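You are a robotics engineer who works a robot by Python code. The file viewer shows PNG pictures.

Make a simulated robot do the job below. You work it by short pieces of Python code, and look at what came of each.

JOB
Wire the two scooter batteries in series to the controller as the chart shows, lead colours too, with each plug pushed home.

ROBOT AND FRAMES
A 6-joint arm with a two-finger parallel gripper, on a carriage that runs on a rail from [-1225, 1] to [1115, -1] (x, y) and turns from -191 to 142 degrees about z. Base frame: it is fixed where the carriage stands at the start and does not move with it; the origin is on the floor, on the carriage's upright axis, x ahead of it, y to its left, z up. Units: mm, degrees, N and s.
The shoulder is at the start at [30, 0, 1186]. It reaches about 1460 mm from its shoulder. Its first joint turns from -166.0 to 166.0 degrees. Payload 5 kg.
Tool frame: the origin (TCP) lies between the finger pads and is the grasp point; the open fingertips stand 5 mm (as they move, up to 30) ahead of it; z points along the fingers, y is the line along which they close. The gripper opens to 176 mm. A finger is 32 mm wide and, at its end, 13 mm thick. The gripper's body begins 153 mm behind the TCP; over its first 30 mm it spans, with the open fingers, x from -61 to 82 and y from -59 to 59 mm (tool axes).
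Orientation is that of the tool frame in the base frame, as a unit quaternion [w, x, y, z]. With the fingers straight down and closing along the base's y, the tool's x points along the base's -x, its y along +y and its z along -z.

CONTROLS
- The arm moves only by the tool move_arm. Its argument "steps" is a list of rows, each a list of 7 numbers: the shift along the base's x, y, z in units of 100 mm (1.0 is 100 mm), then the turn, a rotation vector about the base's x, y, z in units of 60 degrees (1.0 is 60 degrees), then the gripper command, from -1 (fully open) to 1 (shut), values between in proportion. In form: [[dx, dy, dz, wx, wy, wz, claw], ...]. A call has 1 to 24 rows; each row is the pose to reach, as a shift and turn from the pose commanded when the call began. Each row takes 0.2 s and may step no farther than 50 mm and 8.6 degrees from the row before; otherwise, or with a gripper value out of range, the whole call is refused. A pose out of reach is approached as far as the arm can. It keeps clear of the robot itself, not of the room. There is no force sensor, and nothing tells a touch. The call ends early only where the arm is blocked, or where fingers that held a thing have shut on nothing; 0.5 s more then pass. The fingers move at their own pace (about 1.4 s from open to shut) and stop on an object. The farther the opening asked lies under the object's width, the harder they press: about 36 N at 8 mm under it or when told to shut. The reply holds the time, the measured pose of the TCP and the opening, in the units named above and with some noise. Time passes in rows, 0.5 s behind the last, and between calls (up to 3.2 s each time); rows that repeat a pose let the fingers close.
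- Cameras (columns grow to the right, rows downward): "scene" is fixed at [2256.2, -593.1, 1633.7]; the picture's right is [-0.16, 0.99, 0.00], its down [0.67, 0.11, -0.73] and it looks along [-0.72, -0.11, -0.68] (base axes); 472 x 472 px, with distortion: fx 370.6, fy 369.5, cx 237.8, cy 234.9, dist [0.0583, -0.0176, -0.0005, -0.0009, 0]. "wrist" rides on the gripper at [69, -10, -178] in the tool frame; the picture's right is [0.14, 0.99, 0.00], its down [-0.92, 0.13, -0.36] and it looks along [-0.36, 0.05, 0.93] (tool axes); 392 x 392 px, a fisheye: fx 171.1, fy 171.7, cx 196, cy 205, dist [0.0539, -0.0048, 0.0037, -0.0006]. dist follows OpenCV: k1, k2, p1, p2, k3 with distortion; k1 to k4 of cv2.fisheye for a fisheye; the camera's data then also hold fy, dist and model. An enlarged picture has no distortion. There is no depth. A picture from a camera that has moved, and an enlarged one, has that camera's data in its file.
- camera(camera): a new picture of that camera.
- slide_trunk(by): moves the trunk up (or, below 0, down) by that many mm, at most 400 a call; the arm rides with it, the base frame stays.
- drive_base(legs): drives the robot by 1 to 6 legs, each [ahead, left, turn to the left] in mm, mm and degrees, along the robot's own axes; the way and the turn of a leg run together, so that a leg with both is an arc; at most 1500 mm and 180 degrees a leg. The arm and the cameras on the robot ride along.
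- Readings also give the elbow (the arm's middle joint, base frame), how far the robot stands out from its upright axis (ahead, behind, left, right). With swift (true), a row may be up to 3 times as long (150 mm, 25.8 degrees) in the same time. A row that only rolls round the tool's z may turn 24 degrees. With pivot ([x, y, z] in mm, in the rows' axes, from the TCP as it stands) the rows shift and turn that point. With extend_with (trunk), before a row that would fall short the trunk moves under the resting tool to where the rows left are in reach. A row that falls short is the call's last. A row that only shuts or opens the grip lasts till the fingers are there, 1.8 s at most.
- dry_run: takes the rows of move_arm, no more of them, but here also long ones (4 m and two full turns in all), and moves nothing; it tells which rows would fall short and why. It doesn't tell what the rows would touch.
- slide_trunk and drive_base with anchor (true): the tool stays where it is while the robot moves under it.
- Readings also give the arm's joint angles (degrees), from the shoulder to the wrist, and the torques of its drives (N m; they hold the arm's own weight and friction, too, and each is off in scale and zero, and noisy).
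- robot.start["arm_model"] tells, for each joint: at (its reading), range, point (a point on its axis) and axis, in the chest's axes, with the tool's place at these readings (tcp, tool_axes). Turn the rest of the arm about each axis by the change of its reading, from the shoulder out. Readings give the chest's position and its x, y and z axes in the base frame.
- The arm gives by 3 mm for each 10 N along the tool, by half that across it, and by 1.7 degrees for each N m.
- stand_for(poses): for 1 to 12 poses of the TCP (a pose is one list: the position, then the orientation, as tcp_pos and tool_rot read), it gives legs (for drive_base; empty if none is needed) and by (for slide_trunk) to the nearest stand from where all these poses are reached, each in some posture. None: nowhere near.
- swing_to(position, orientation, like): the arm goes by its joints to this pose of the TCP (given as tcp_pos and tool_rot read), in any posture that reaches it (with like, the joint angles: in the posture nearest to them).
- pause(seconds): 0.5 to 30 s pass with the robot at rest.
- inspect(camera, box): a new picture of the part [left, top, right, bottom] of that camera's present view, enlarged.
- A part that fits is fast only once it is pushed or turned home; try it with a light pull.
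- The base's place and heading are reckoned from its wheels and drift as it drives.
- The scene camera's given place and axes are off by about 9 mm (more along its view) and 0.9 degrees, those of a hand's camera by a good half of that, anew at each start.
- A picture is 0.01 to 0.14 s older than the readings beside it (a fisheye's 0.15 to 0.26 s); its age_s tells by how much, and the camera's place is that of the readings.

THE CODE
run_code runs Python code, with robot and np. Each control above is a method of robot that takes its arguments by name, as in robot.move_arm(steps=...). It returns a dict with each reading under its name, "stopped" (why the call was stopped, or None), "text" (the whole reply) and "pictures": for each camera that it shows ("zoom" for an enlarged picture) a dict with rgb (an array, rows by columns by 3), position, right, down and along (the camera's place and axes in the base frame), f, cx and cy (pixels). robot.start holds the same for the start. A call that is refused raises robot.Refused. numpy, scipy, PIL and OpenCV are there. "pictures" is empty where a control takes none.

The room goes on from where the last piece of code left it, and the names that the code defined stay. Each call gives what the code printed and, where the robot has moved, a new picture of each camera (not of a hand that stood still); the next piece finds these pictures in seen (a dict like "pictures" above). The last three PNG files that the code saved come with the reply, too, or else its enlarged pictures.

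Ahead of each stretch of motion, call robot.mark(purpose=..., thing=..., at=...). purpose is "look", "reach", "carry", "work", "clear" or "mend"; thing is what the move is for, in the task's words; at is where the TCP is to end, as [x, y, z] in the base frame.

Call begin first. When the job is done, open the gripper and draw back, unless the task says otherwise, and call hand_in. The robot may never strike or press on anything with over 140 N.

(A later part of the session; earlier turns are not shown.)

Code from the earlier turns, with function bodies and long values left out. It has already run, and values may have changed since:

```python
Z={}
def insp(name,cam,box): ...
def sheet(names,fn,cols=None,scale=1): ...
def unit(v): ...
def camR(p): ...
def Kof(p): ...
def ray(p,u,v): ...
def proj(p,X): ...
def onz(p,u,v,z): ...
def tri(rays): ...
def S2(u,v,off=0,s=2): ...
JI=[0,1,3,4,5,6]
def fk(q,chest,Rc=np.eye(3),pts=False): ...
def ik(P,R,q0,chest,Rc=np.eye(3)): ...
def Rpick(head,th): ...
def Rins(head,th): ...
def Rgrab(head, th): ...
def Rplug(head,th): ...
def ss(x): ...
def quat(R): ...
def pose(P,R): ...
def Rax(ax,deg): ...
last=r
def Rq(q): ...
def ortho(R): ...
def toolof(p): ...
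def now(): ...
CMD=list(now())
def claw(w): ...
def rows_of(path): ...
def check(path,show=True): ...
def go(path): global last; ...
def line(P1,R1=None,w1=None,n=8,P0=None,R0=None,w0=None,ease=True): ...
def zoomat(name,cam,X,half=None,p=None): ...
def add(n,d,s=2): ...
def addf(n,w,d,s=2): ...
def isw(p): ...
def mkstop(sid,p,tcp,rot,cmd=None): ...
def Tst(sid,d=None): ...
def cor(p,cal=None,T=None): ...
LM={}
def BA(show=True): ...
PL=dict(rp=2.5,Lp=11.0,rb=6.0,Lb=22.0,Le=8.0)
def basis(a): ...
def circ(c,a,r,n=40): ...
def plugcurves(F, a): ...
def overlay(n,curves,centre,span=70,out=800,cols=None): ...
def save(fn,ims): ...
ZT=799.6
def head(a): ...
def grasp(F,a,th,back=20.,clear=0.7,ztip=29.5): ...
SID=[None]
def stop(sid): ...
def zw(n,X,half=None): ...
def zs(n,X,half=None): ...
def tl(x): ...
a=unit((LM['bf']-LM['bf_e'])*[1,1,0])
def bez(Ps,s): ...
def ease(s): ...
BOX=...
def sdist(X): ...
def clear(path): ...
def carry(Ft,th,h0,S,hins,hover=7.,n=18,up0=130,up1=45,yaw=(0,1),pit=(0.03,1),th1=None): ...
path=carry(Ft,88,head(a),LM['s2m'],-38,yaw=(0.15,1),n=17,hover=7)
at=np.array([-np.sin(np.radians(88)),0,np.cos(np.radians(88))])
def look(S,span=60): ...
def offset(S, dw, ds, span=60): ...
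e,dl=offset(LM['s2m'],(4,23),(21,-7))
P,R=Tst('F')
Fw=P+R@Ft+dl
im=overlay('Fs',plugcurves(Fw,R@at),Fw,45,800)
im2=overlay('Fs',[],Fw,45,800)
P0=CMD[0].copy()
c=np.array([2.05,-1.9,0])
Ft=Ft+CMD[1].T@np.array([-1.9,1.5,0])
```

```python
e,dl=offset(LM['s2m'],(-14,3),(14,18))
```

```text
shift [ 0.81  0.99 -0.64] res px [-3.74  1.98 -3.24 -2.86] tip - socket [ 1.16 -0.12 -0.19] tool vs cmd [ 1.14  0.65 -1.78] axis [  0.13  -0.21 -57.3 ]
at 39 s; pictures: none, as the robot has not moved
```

```python
def force(tq0):
    q=np.array(last['joint angles']);ch=np.array(last['chest position']);Rc=np.array(last['chest axes']).T
    P,R=fk(q,ch,Rc);X=P+R@Ft;J=[]
    for i in JI:
        q2=q.copy();q2[i]+=0.1;P2,R2=fk(q2,ch,Rc);J.append((P2+R2@Ft-X)/np.radians(0.1)/1000)
    w=1/np.array([1,1,0.8,0.12,0.12,0.12]);dt=(np.array(last['joint torques'])-tq0)[JI]
    f=-np.linalg.lstsq(np.array(J)*w[:,None],dt*w,rcond=None)[0];print('force on plug',f);return f
tq0=np.array([4.1,-71.7,4.8,-17.4,0.78,2.3,-0.42])
P0=CMD[0]+[-0.6,-0.05,0];R0=CMD[1]
go([(P0-[0,0,d],R0,0) for d in (2,5,8,10.5,12)]);stop('H');force(tq0)
look(LM['s2m'])
```

```text
t 39.8 P [1626.21 -815.14  922.28] err [1.45 0.29 2.7 ] rot err [-0.5  -0.4   0.04] w 11.9 q [126.2, 67.0, 0.0, 111.0, 148.3, 86.8, 0.9] tq [3.63, -65.62, 5.0, -14.24, 1.06, 0.21, -0.38] chest z 1185.5
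force on plug [ 1.21 -0.06  5.86]
at 40 s; pictures: scene, wrist, a.png, b.png
```

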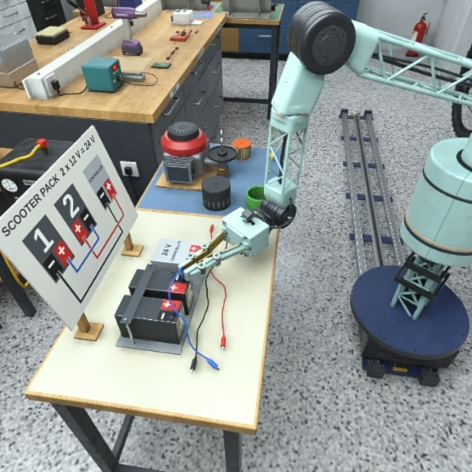

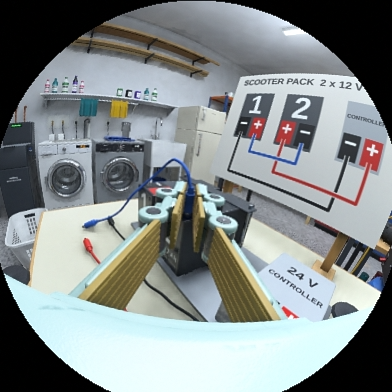

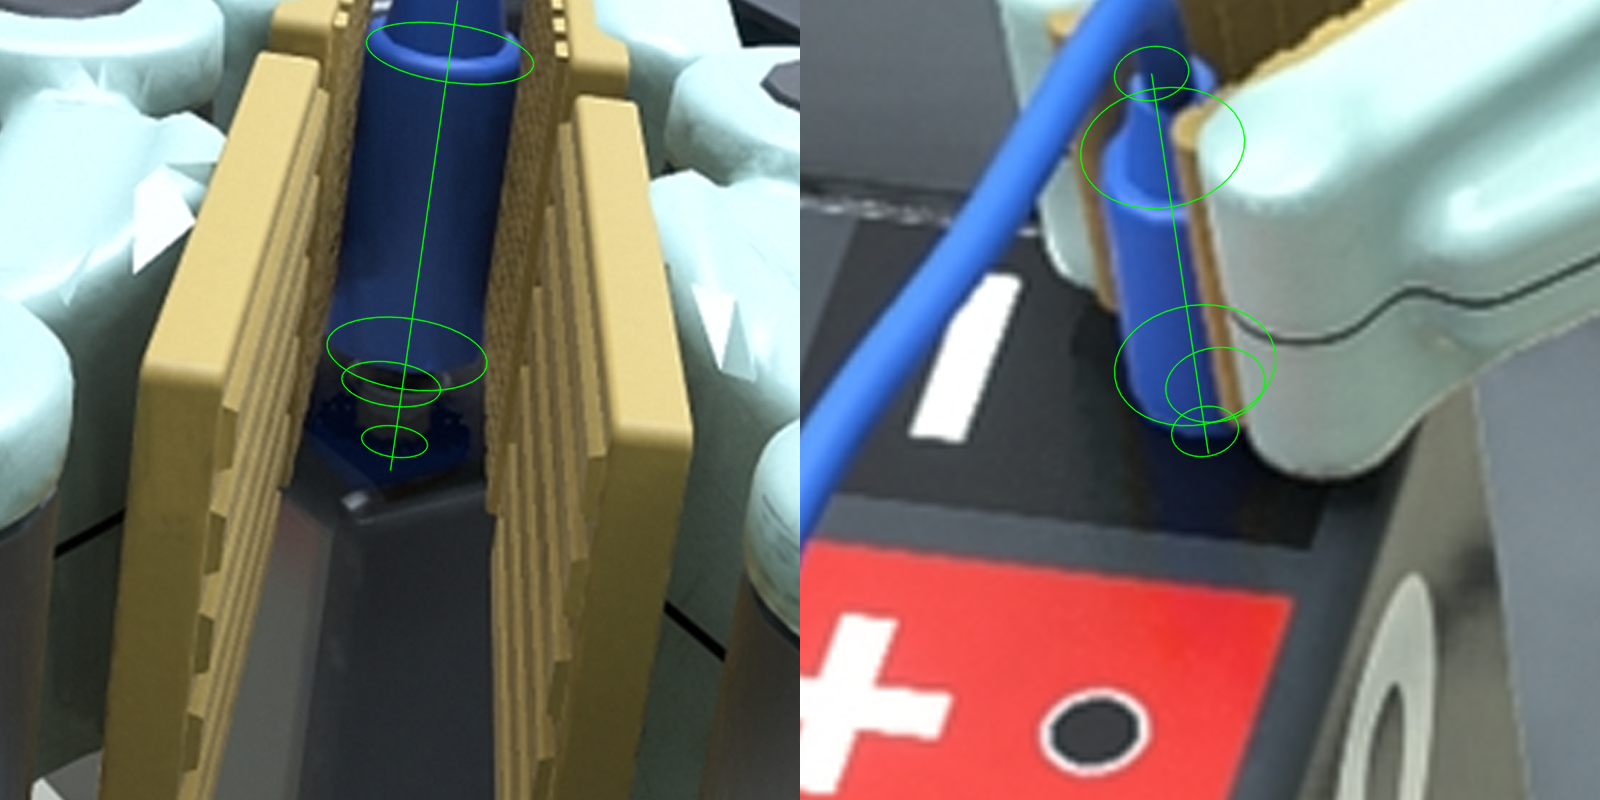

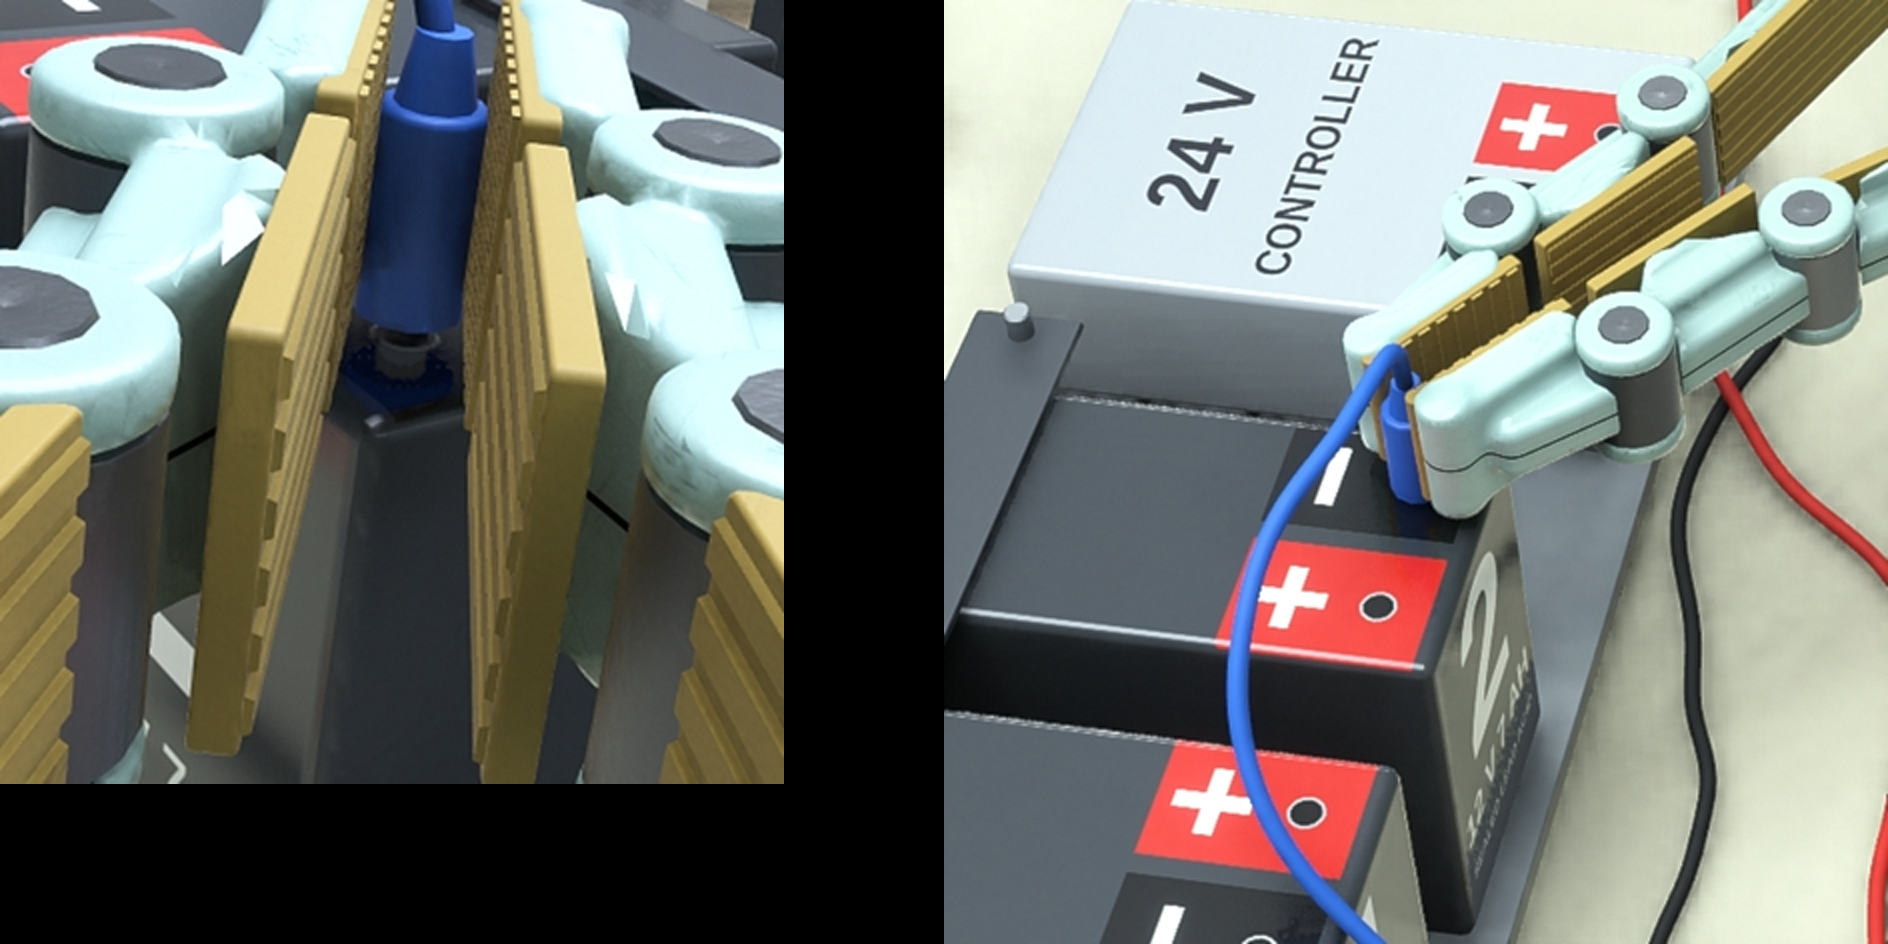

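```python
go([(P0-[0,0,d],R0,0) for d in (15,18,20)]);stop('I');force(tq0)
look(LM['s2m'])
```

```text
t 40.6 P [1625.38 -814.4   919.1 ] err [0.62 1.03 7.52] rot err [-0.94 -0.85 -0.01] w 11.9 q [126.3, 67.6, 0.0, 110.6, 148.3, 87.6, 0.8] tq [5.53, -52.69, 4.68, -7.92, 1.06, -3.6, -0.66] chest z 1186.5
force on plug [ 6.27 -3.85 16.28]
at 41 s; pictures: scene, wrist, a.png, b.png
```

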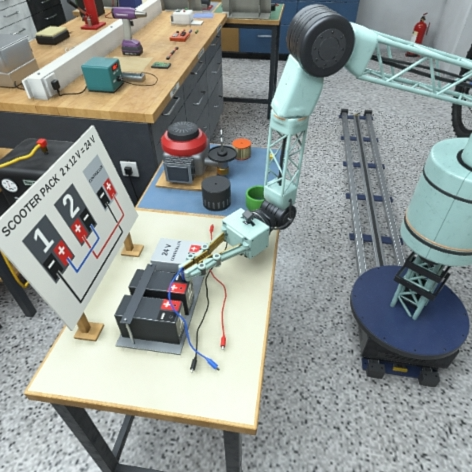

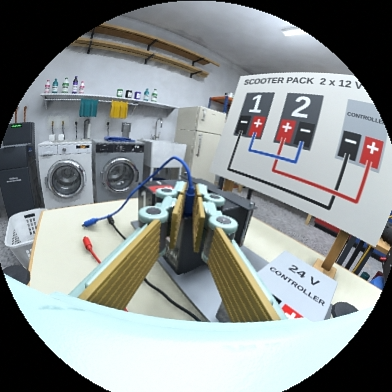

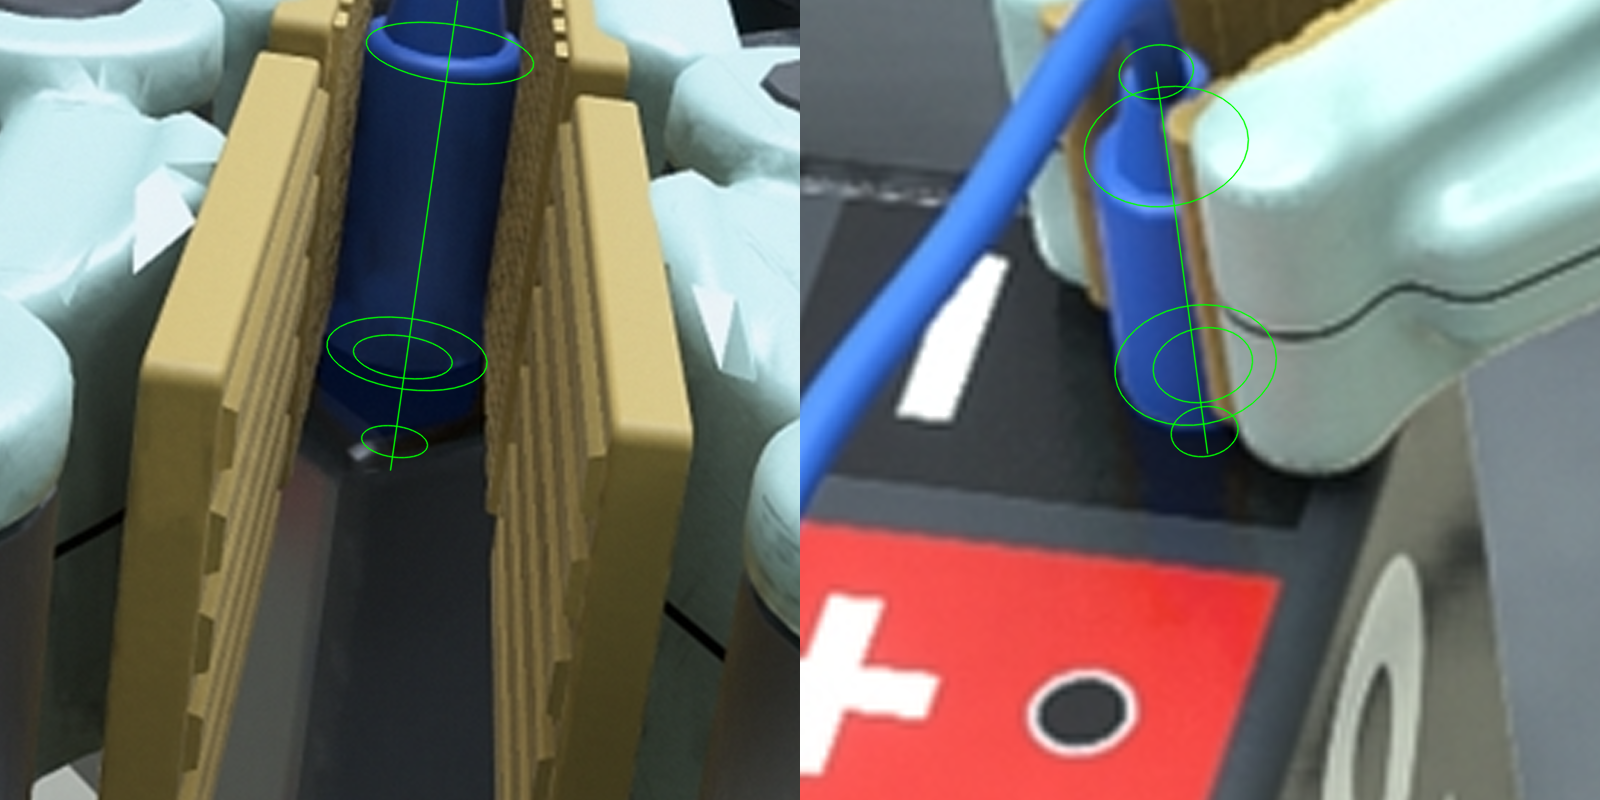

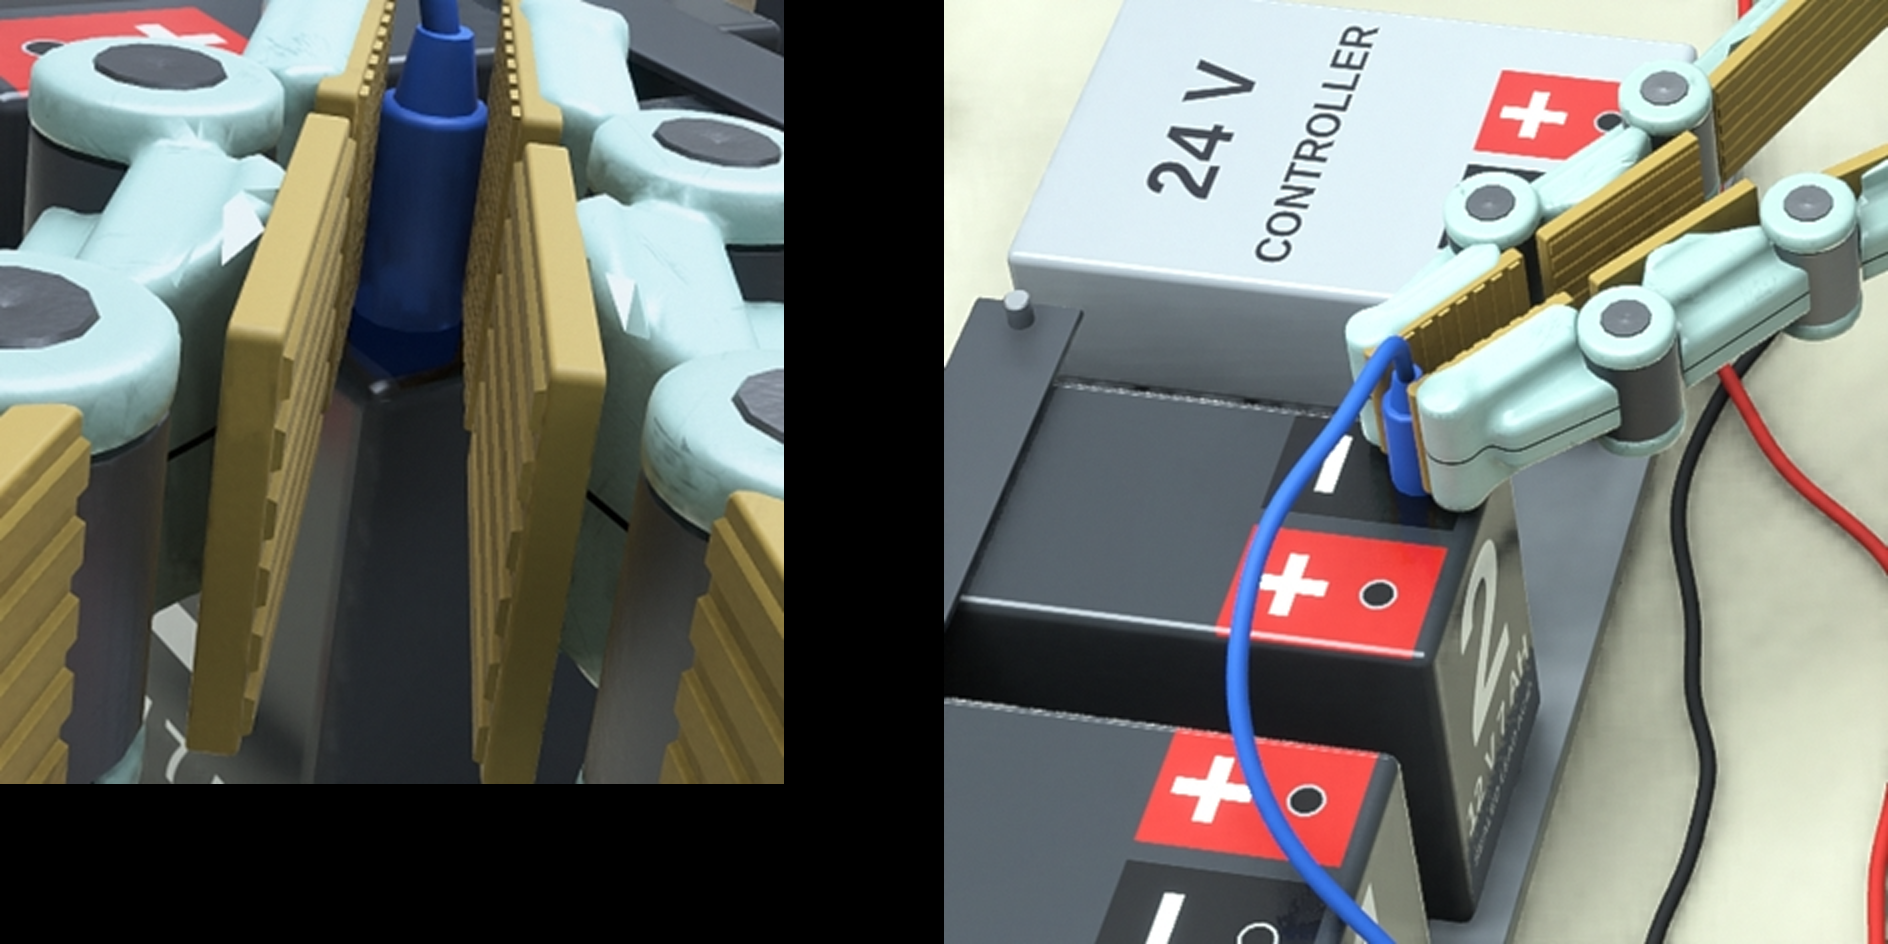

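```python
go([(P0-[0,0,d],R0,0) for d in (14,10,8.7)]);stop('J');force(tq0)
look(LM['s2m'])
```

```text
t 41.3 P [1626.56 -815.03  920.29] err [ 1.8   0.39 -2.58] rot err [-0.08 -0.09  0.06] w 11.9 q [126.2, 66.8, 0.0, 111.1, 148.3, 86.3, 1.0] tq [6.98, -72.7, 5.72, -17.03, 0.93, 2.59, -0.43] chest z 1186.5
force on plug [ 3.06 -1.68 -1.23]
at 41 s; pictures: scene, wrist, a.png, b.png
```

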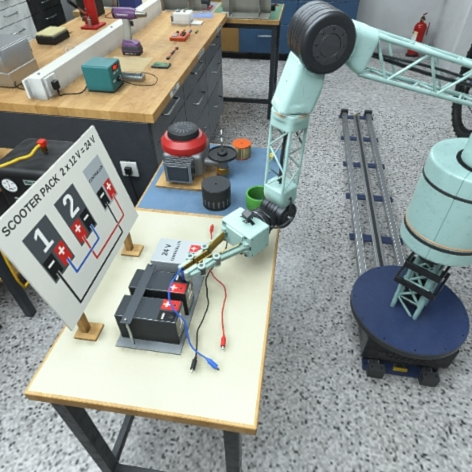

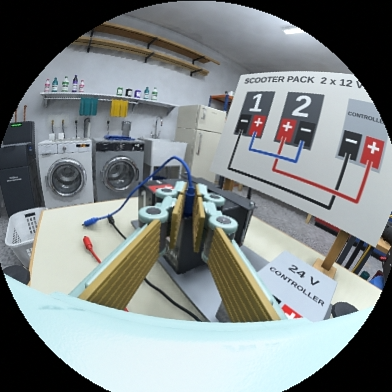

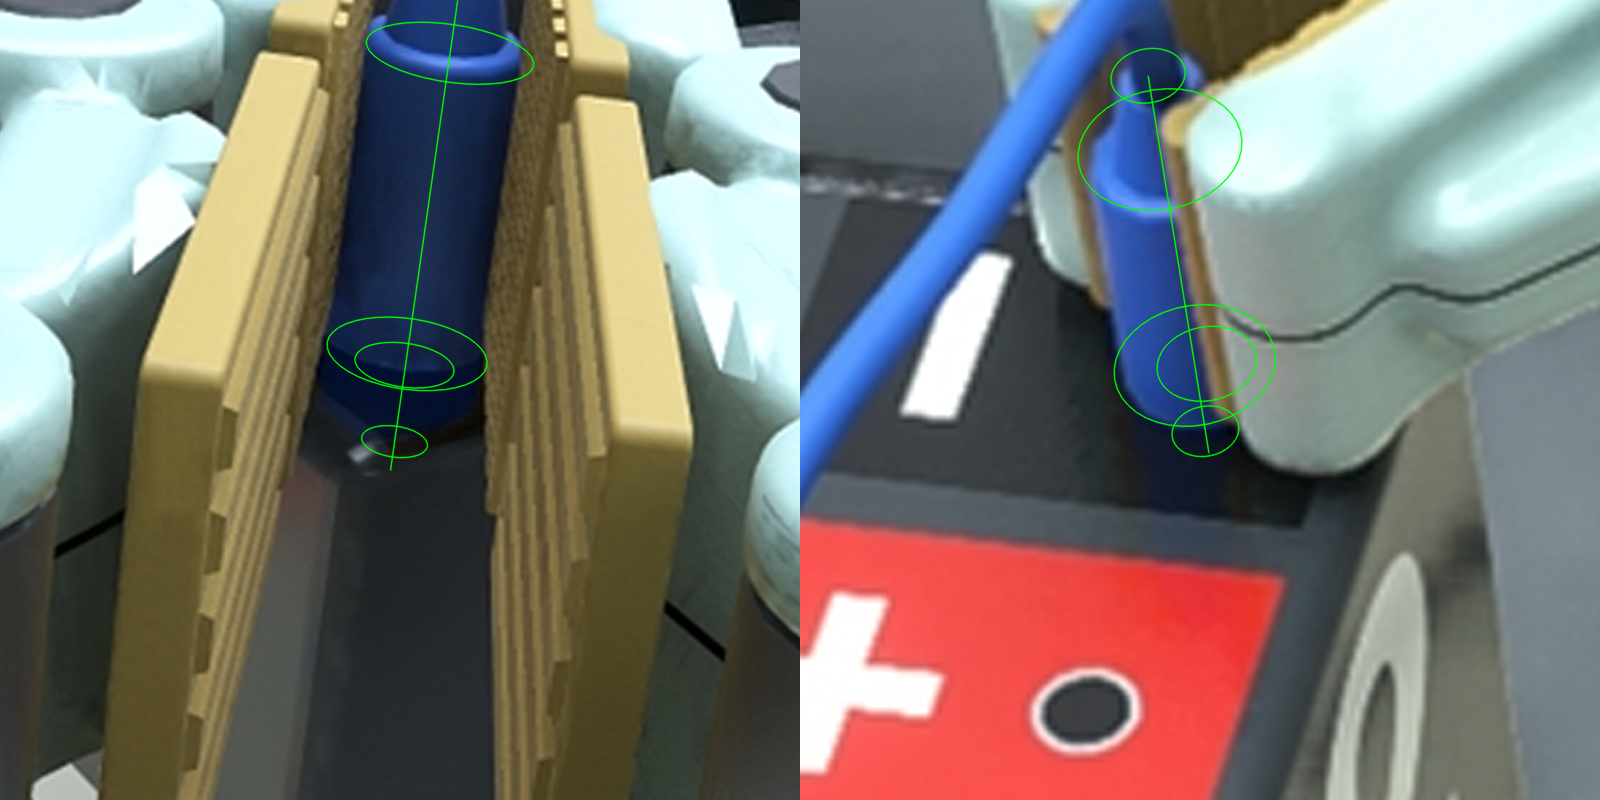

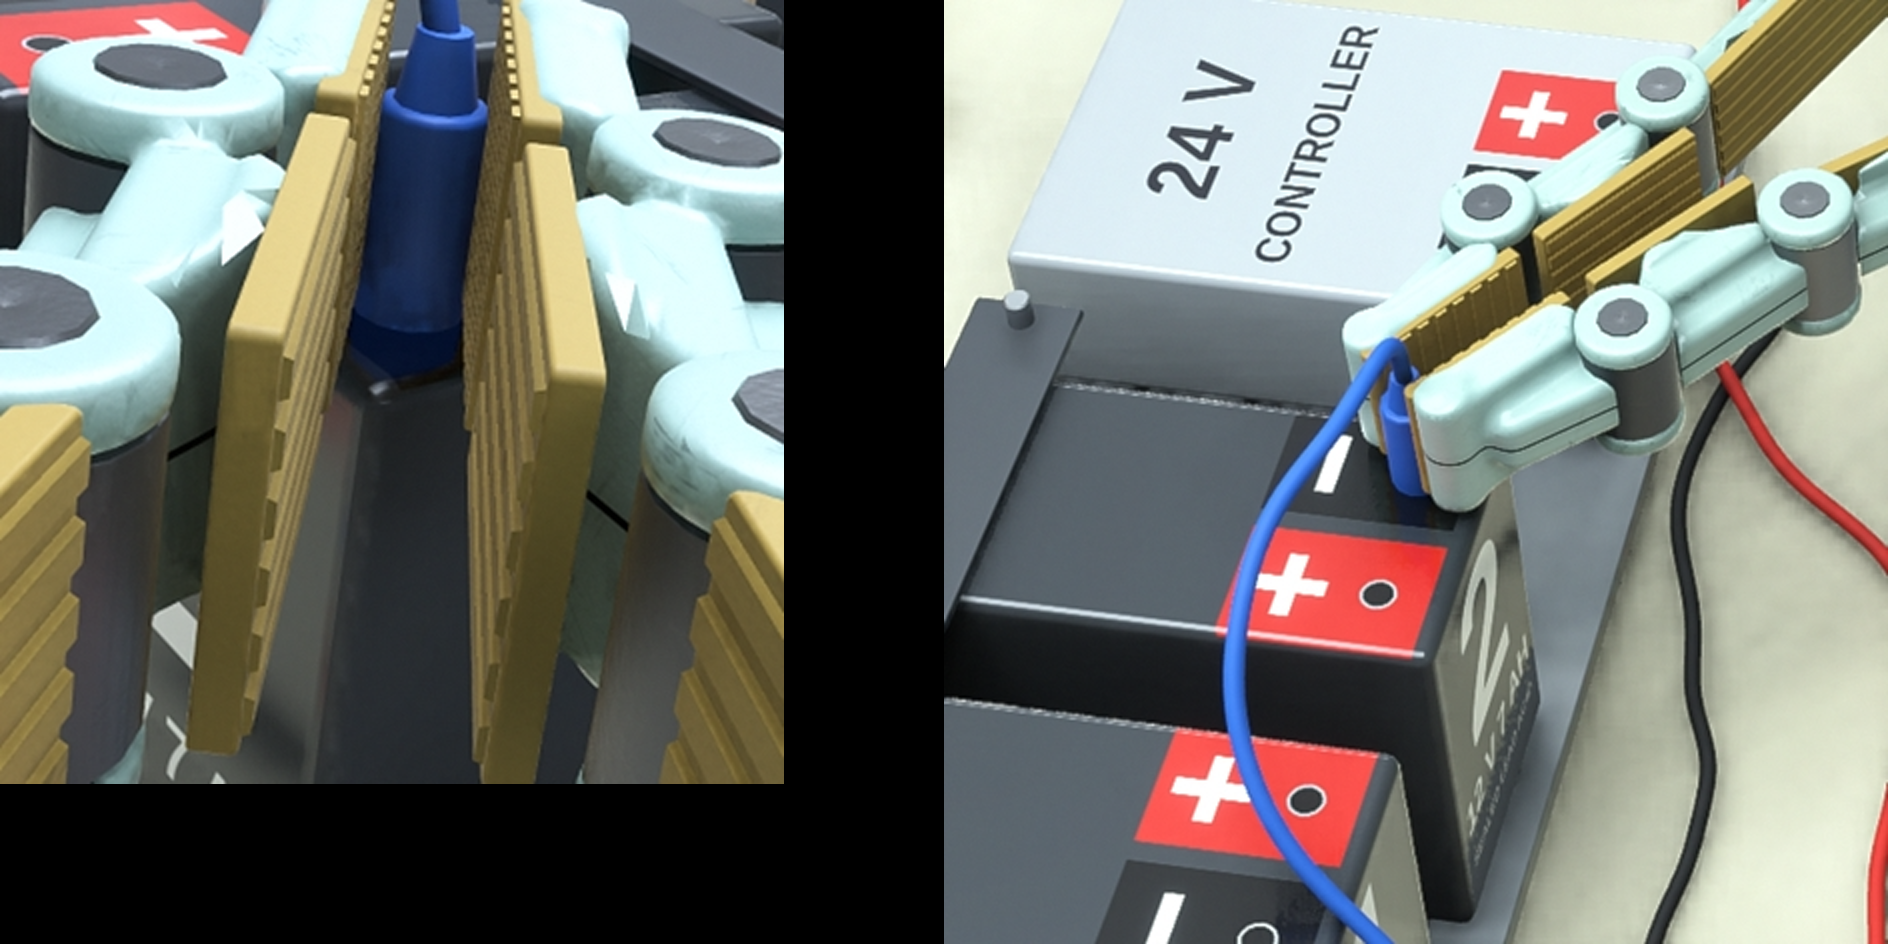

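```python
go([(P0-[0,0,6.8],R0,0)]);stop('K');force(tq0)
look(LM['s2m'])
zs('n',[1800,-740,810]);zs('f',[1400,-790,805])
sheet(['Kn','Kf'],'b.png',2,2)
```

```text
t 41.7 P [1626.48 -815.53  920.7 ] err [ 1.72 -0.1  -4.07] rot err [0.15 0.36 0.02] w 11.9 q [126.2, 66.6, 0.0, 111.2, 148.3, 85.8, 1.0] tq [5.17, -77.82, 5.48, -20.71, 1.13, 4.16, -0.52] chest z 1186.6
force on plug [-0.87  1.97 -5.15]
at 42 s; pictures: scene, wrist, a.png, b.png
```

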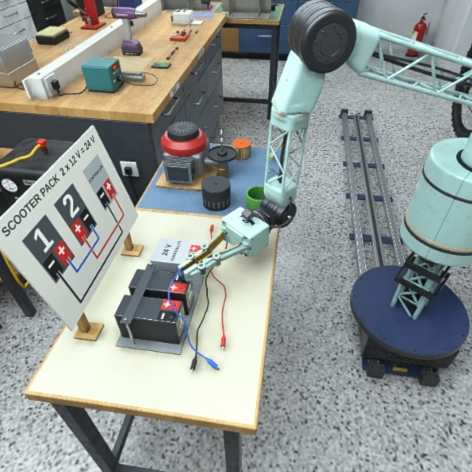

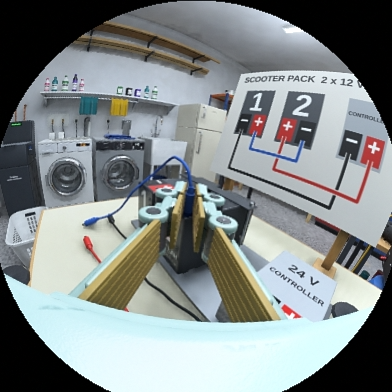

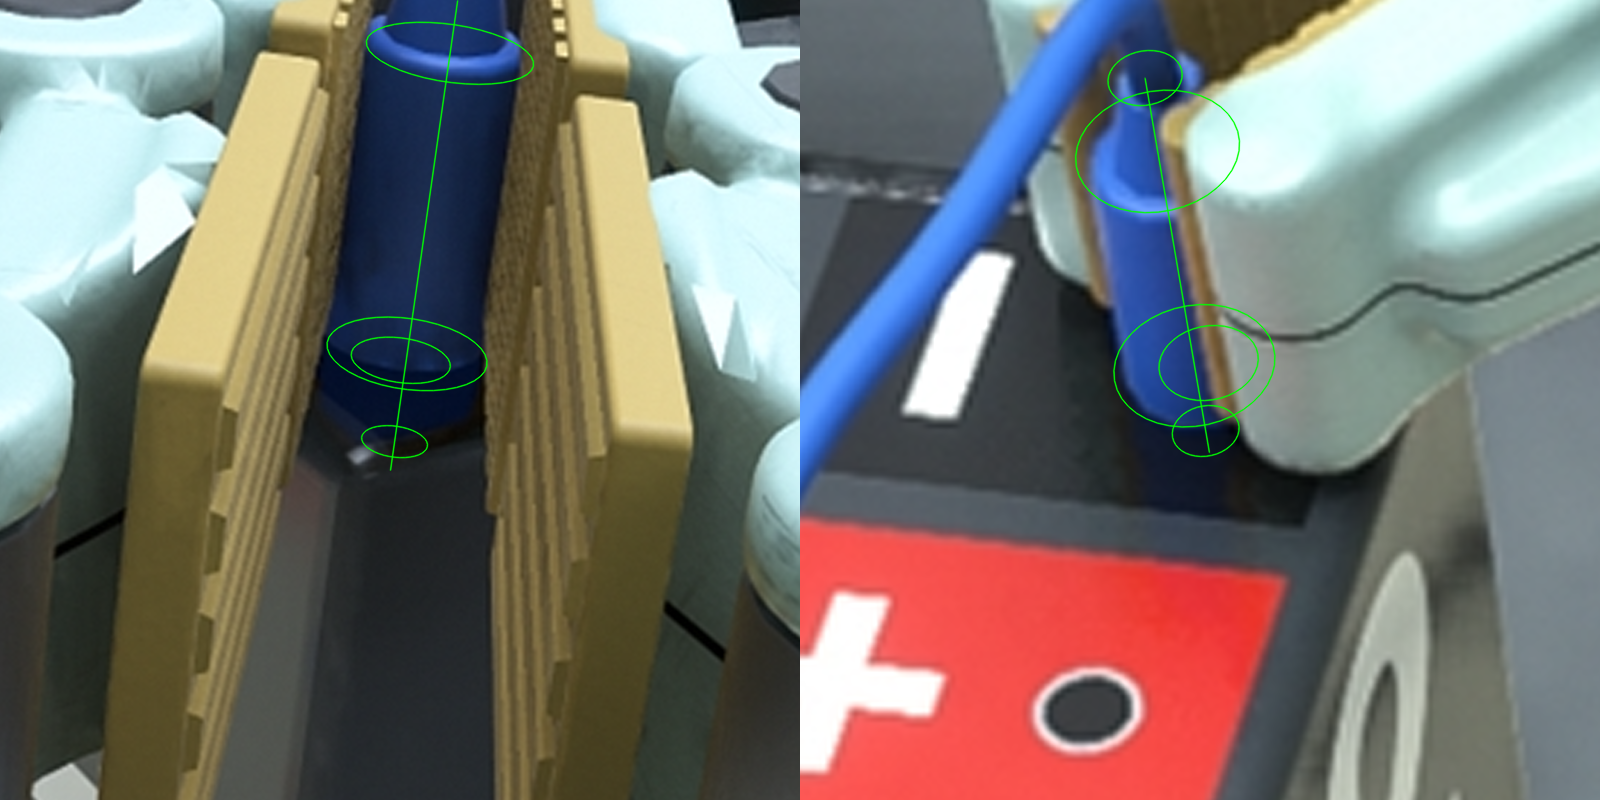

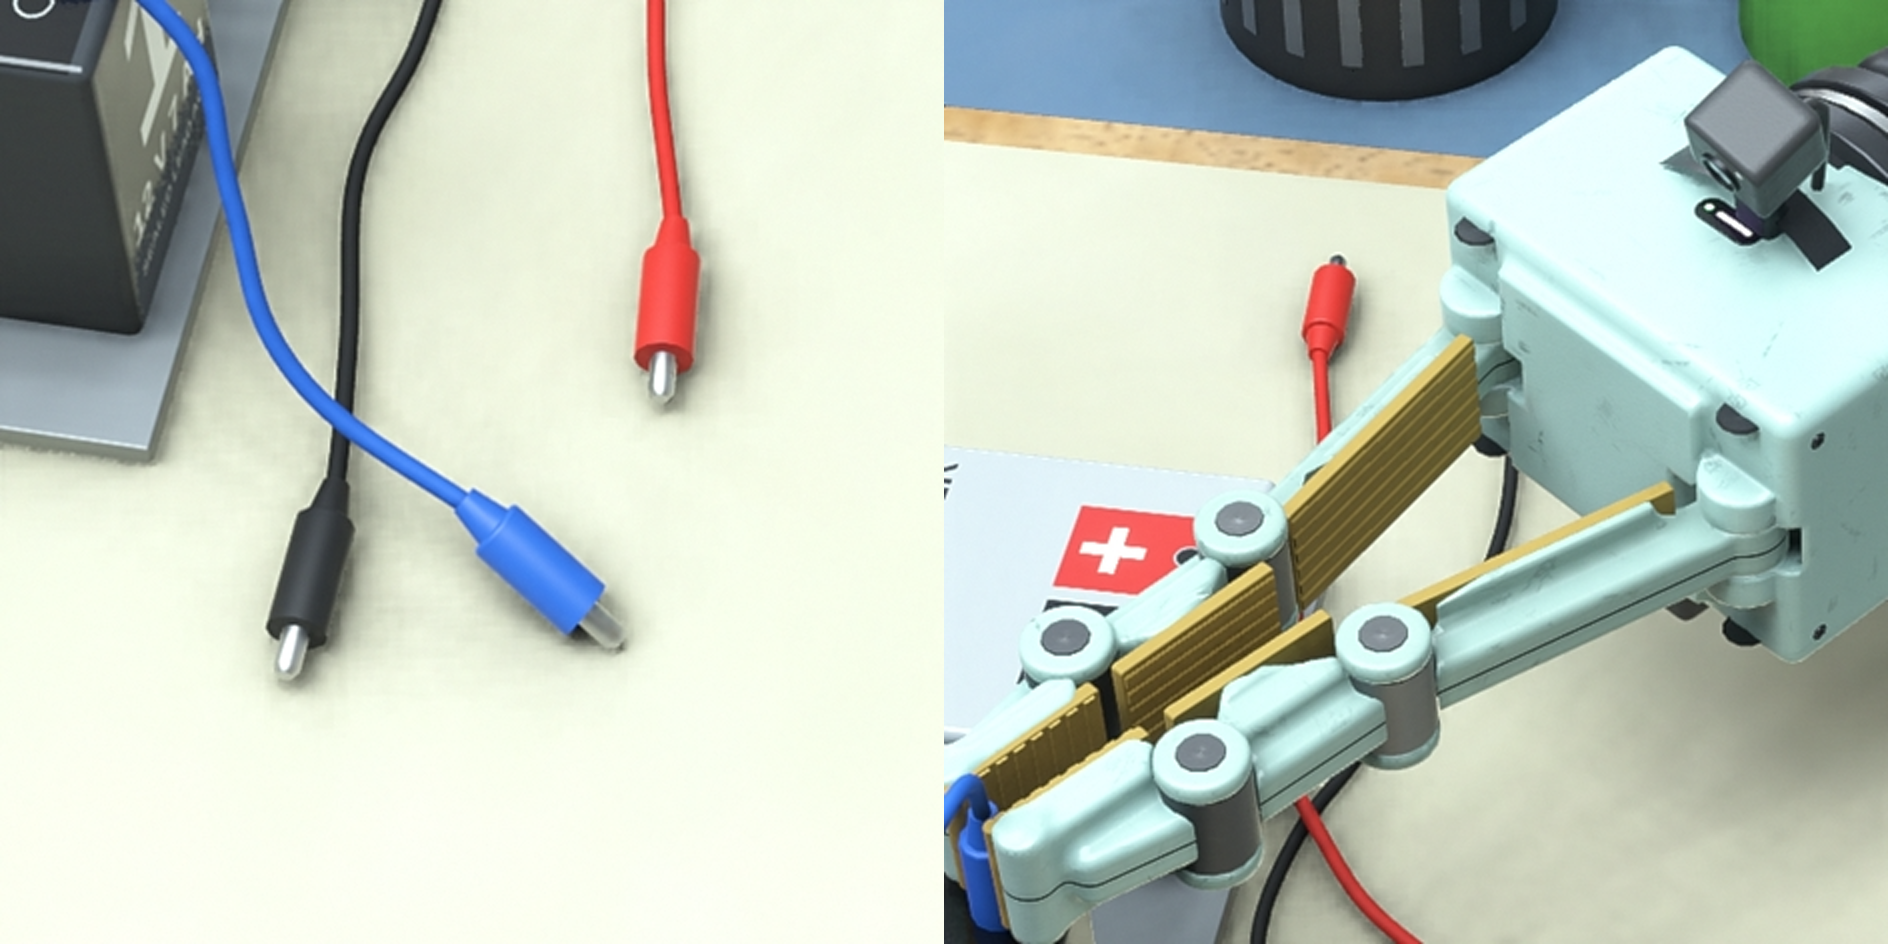

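```python
p=cor(Z['s_blue']);b=onz(p,*S2(1414,838,944),ZT);o,d=ray(p,*S2(1419,705,944));top=o+d*np.dot(b[:2]-o[:2],d[:2])/np.dot(d[:2],d[:2])
print('ring',b,top,np.linalg.norm(onz(p,*S2(1257,705,944),top[2])-top))
BOX[4]=([b[0]-50,b[1]-50,0],[b[0]+50,b[1]+50,top[2]])
ak=unit((LM['kf']-LM['kf_e'])*[1,1,0]);Fk=LM['kf']-ak*7.5;print(Fk,head(ak))
for S in ['cm','cp']:
  for h in [-35,-42,-48,-54]:
    R=Rplug(h,84);P=LM[S]-R@[-20,0,25]
    q,e=ik(P,R,last['joint angles'],np.array(last['chest position']),np.array(last['chest axes']).T);print(S,h,q.round(0),P+R@[0,0,-333],end=' ');clear([(P,R,12)])
def transit(Pend,h0,th0,h1,th1,w,n=18,back=70,up=110,yaw=(0.05,0.85),pit=(0.05,0.95),rise=25):
    tp=np.array([0,0,29.5]);R1=Rgrab(h1,th1);T0=CMD[0]+CMD[1]@tp;T1=Pend+R1@tp;out=[]
    for i in range(1,n+1):
        s=ease(i/n);sy=np.clip((s-yaw[0])/(yaw[1]-yaw[0]),0,1);sp=np.clip((s-pit[0])/(pit[1]-pit[0]),0,1)
        R=Rgrab(h0+(h1-h0)*sy,th0+(th1-th0)*sp);T=bez([T0,T0-back*CMD[1][:,2]+[0,0,rise],T1+[0,0,up],T1],s)
        out.append((T-R@tp,R,w))
    return out
Pg,Rg=grasp(Fk,ak,84,back=19.5,clear=0.9)
path=transit(Pg+[0,0,16],142,178,head(ak)%360,84,24,n=17);Q=check(path);clear(path)
insp('arm','scene',[215,150,335,270]);sheet(['arm'],'a.png',1,2)
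```

```text
ring [1173.85 -687.08  799.6 ] [1173.83 -686.9   848.87] 47.69230840825666
[1333.76 -769.75  805.66] -179.21030778045653
cm -35 [138.  69.   0. 112. 134.  85.  -1.] [1226.11 -626.07  906.63] clear fingers [4.] body 26.0 wrist -16.0
cm -42 [135.  69.   0. 116. 144.  88.  -3.] [1253.01 -592.25  906.63] clear fingers [4.] body 28.0 wrist 4.0
cm -48 [132.  69.   0. 118. 153.  90.  -3.] [1279.21 -566.05  906.63] clear fingers [4.] body 28.0 wrist 32.0
cm -54 [129.  69.   0. 120. 162.  92.  -3.] [1308.   -542.74  906.63] clear fingers [4.] body 28.0 wrist 46.0
cp -35 [141.  69.   0. 113. 131.  85.  -1.] [1192.25 -626.16  906.54] clear fingers [3.] body -8.0 wrist -16.0
cp -42 [138.  69.   0. 117. 141.  88.  -3.] [1219.15 -592.34  906.54] clear fingers [3.] body 8.0 wrist -2.0
cp -48 [135.  69.   0. 119. 149.  91.  -4.] [1245.35 -566.14  906.54] clear fingers [3.] body 25.0 wrist 19.0
cp -54 [132.  69.   0. 121. 159.  93.  -4.] [1274.14 -542.83  906.54] clear fingers [3.] body 27.0 wrist 46.0
rows 17 step 28.4 8.6 qmin [126.  46.   0.  95. -10.  33.   1.   0.] qmax [137.  67.   0. 115. 148.  87. 116.   0.] dq [ 2.  3.  0.  3. 17.  9. 13.  0.] every row is in reach
clear fingers [11. 14. 19. 35. 56. 70. 69. 65. 60. 63. 62. 63. 68. 55. 41. 27. 17.] body 54.0 wrist 64.0
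at 42 s; pictures: scene, wrist, a.png
```

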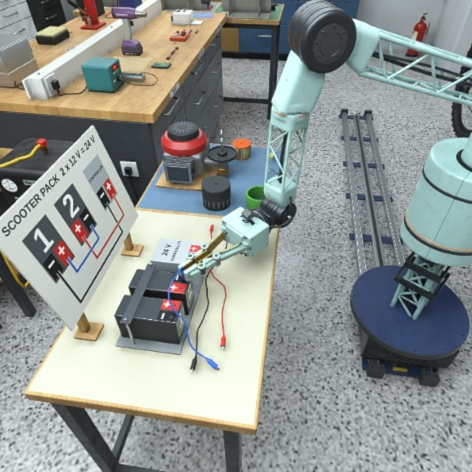

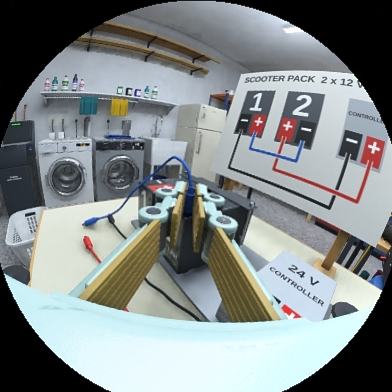

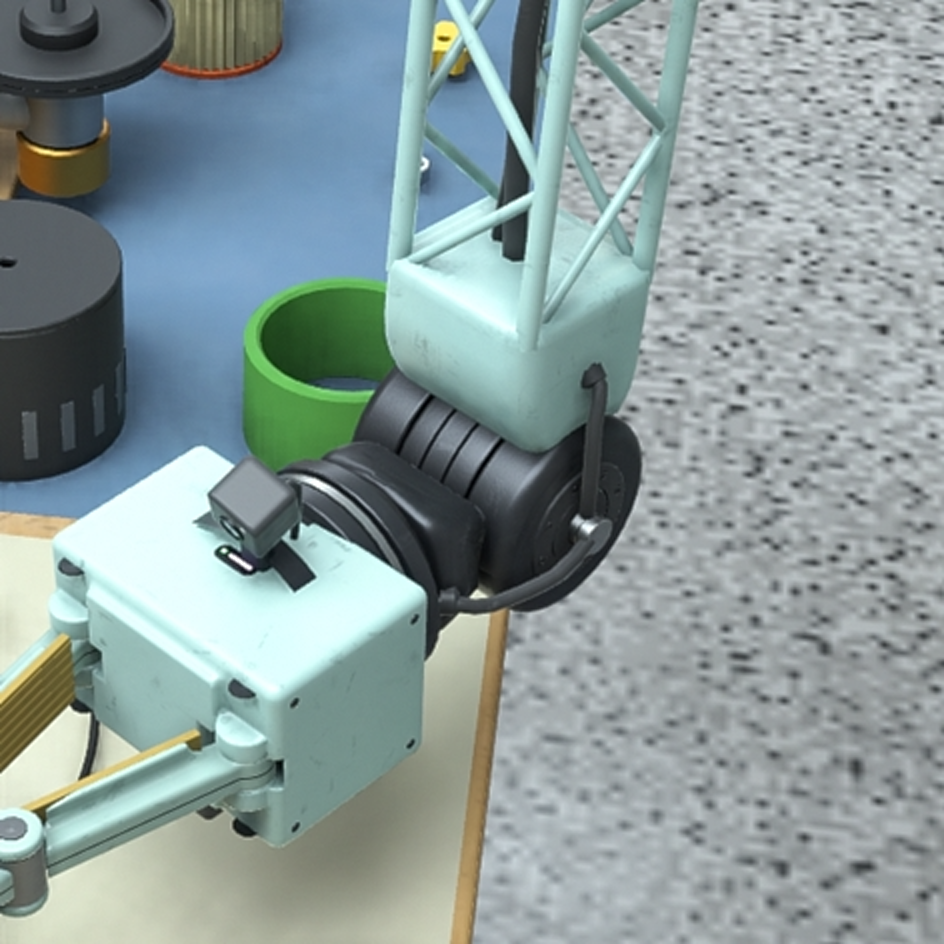

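```python
def release(Pn,thing,w=24,back=22):
    R=CMD[1];d=-unit(R[:,2]*[1,1,0]);Pe=Pn+d*back+[0,0,6]
    robot.mark(purpose='clear',thing=thing,at=Pe.tolist())
    go([(Pn,R,0),(Pn,R,w),(Pn+d*back*0.4+[0,0,2],R,w),(Pe,R,w)])
release(P0-[0,0,9.3],'blue lead plug in battery 2 minus');stop('L')
zw('1',LM['s2m']+[0,0,10]);zs('s',LM['s2m'])
path=transit(Pg+[0,0,16],142,178,head(ak)%360,84,24,n=18,back=40,rise=45,pit=(0,0.95),yaw=(0,0.85));Q=check(path);clear(path)
robot.mark(purpose='reach',thing='black lead, controller-end plug',at=Pg.tolist())
go(path);stop('M')
zw('1',tl([0,0,35]));zs('s',Fk)
save('a.png',[overlay(n,plugcurves(Fk,ak),Fk-ak*10,60,800) for n in ['M1','Ms']]);sheet(['L1','Ls'],'b.png',2,2)
```

```text
t 43.5 P [1607.78 -801.66  926.36] err [ 0.35  0.23 -1.91] rot err [ 0.07  0.15 -0.07] w 23.6 q [127.3, 65.9, 0.0, 113.9, 147.4, 87.6, 0.0] tq [3.54, -71.02, 4.49, -17.88, 0.92, 2.42, -0.43] chest z 1186.8
rows 18 step 26.1 7.7 qmin [127.  46.   0.  95. -10.  33.   0.   0.] qmax [136.  66.   0. 115. 147.  88. 116.   0.] dq [ 2.  3.  0.  3. 16.  8. 12.  0.] every row is in reach
clear fingers [16. 22. 31. 44. 62. 82. 81. 78. 72. 67. 70. 64. 65. 67. 54. 39. 27. 17.] body 69.0 wrist 88.0
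t 47.6 P [1356.52 -768.    846.66] err [ 0.18  1.44 -0.85] rot err [ 0.23 -0.19  0.18] w 23.6 q [128.3, 52.3, 0.0, 94.5, -9.4, 35.4, 115.0] tq [3.74, -71.27, 5.16, -28.12, 0.82, 0.06, -0.43] chest z 1186.8
at 48 s; pictures: scene, wrist, a.png, b.png
```

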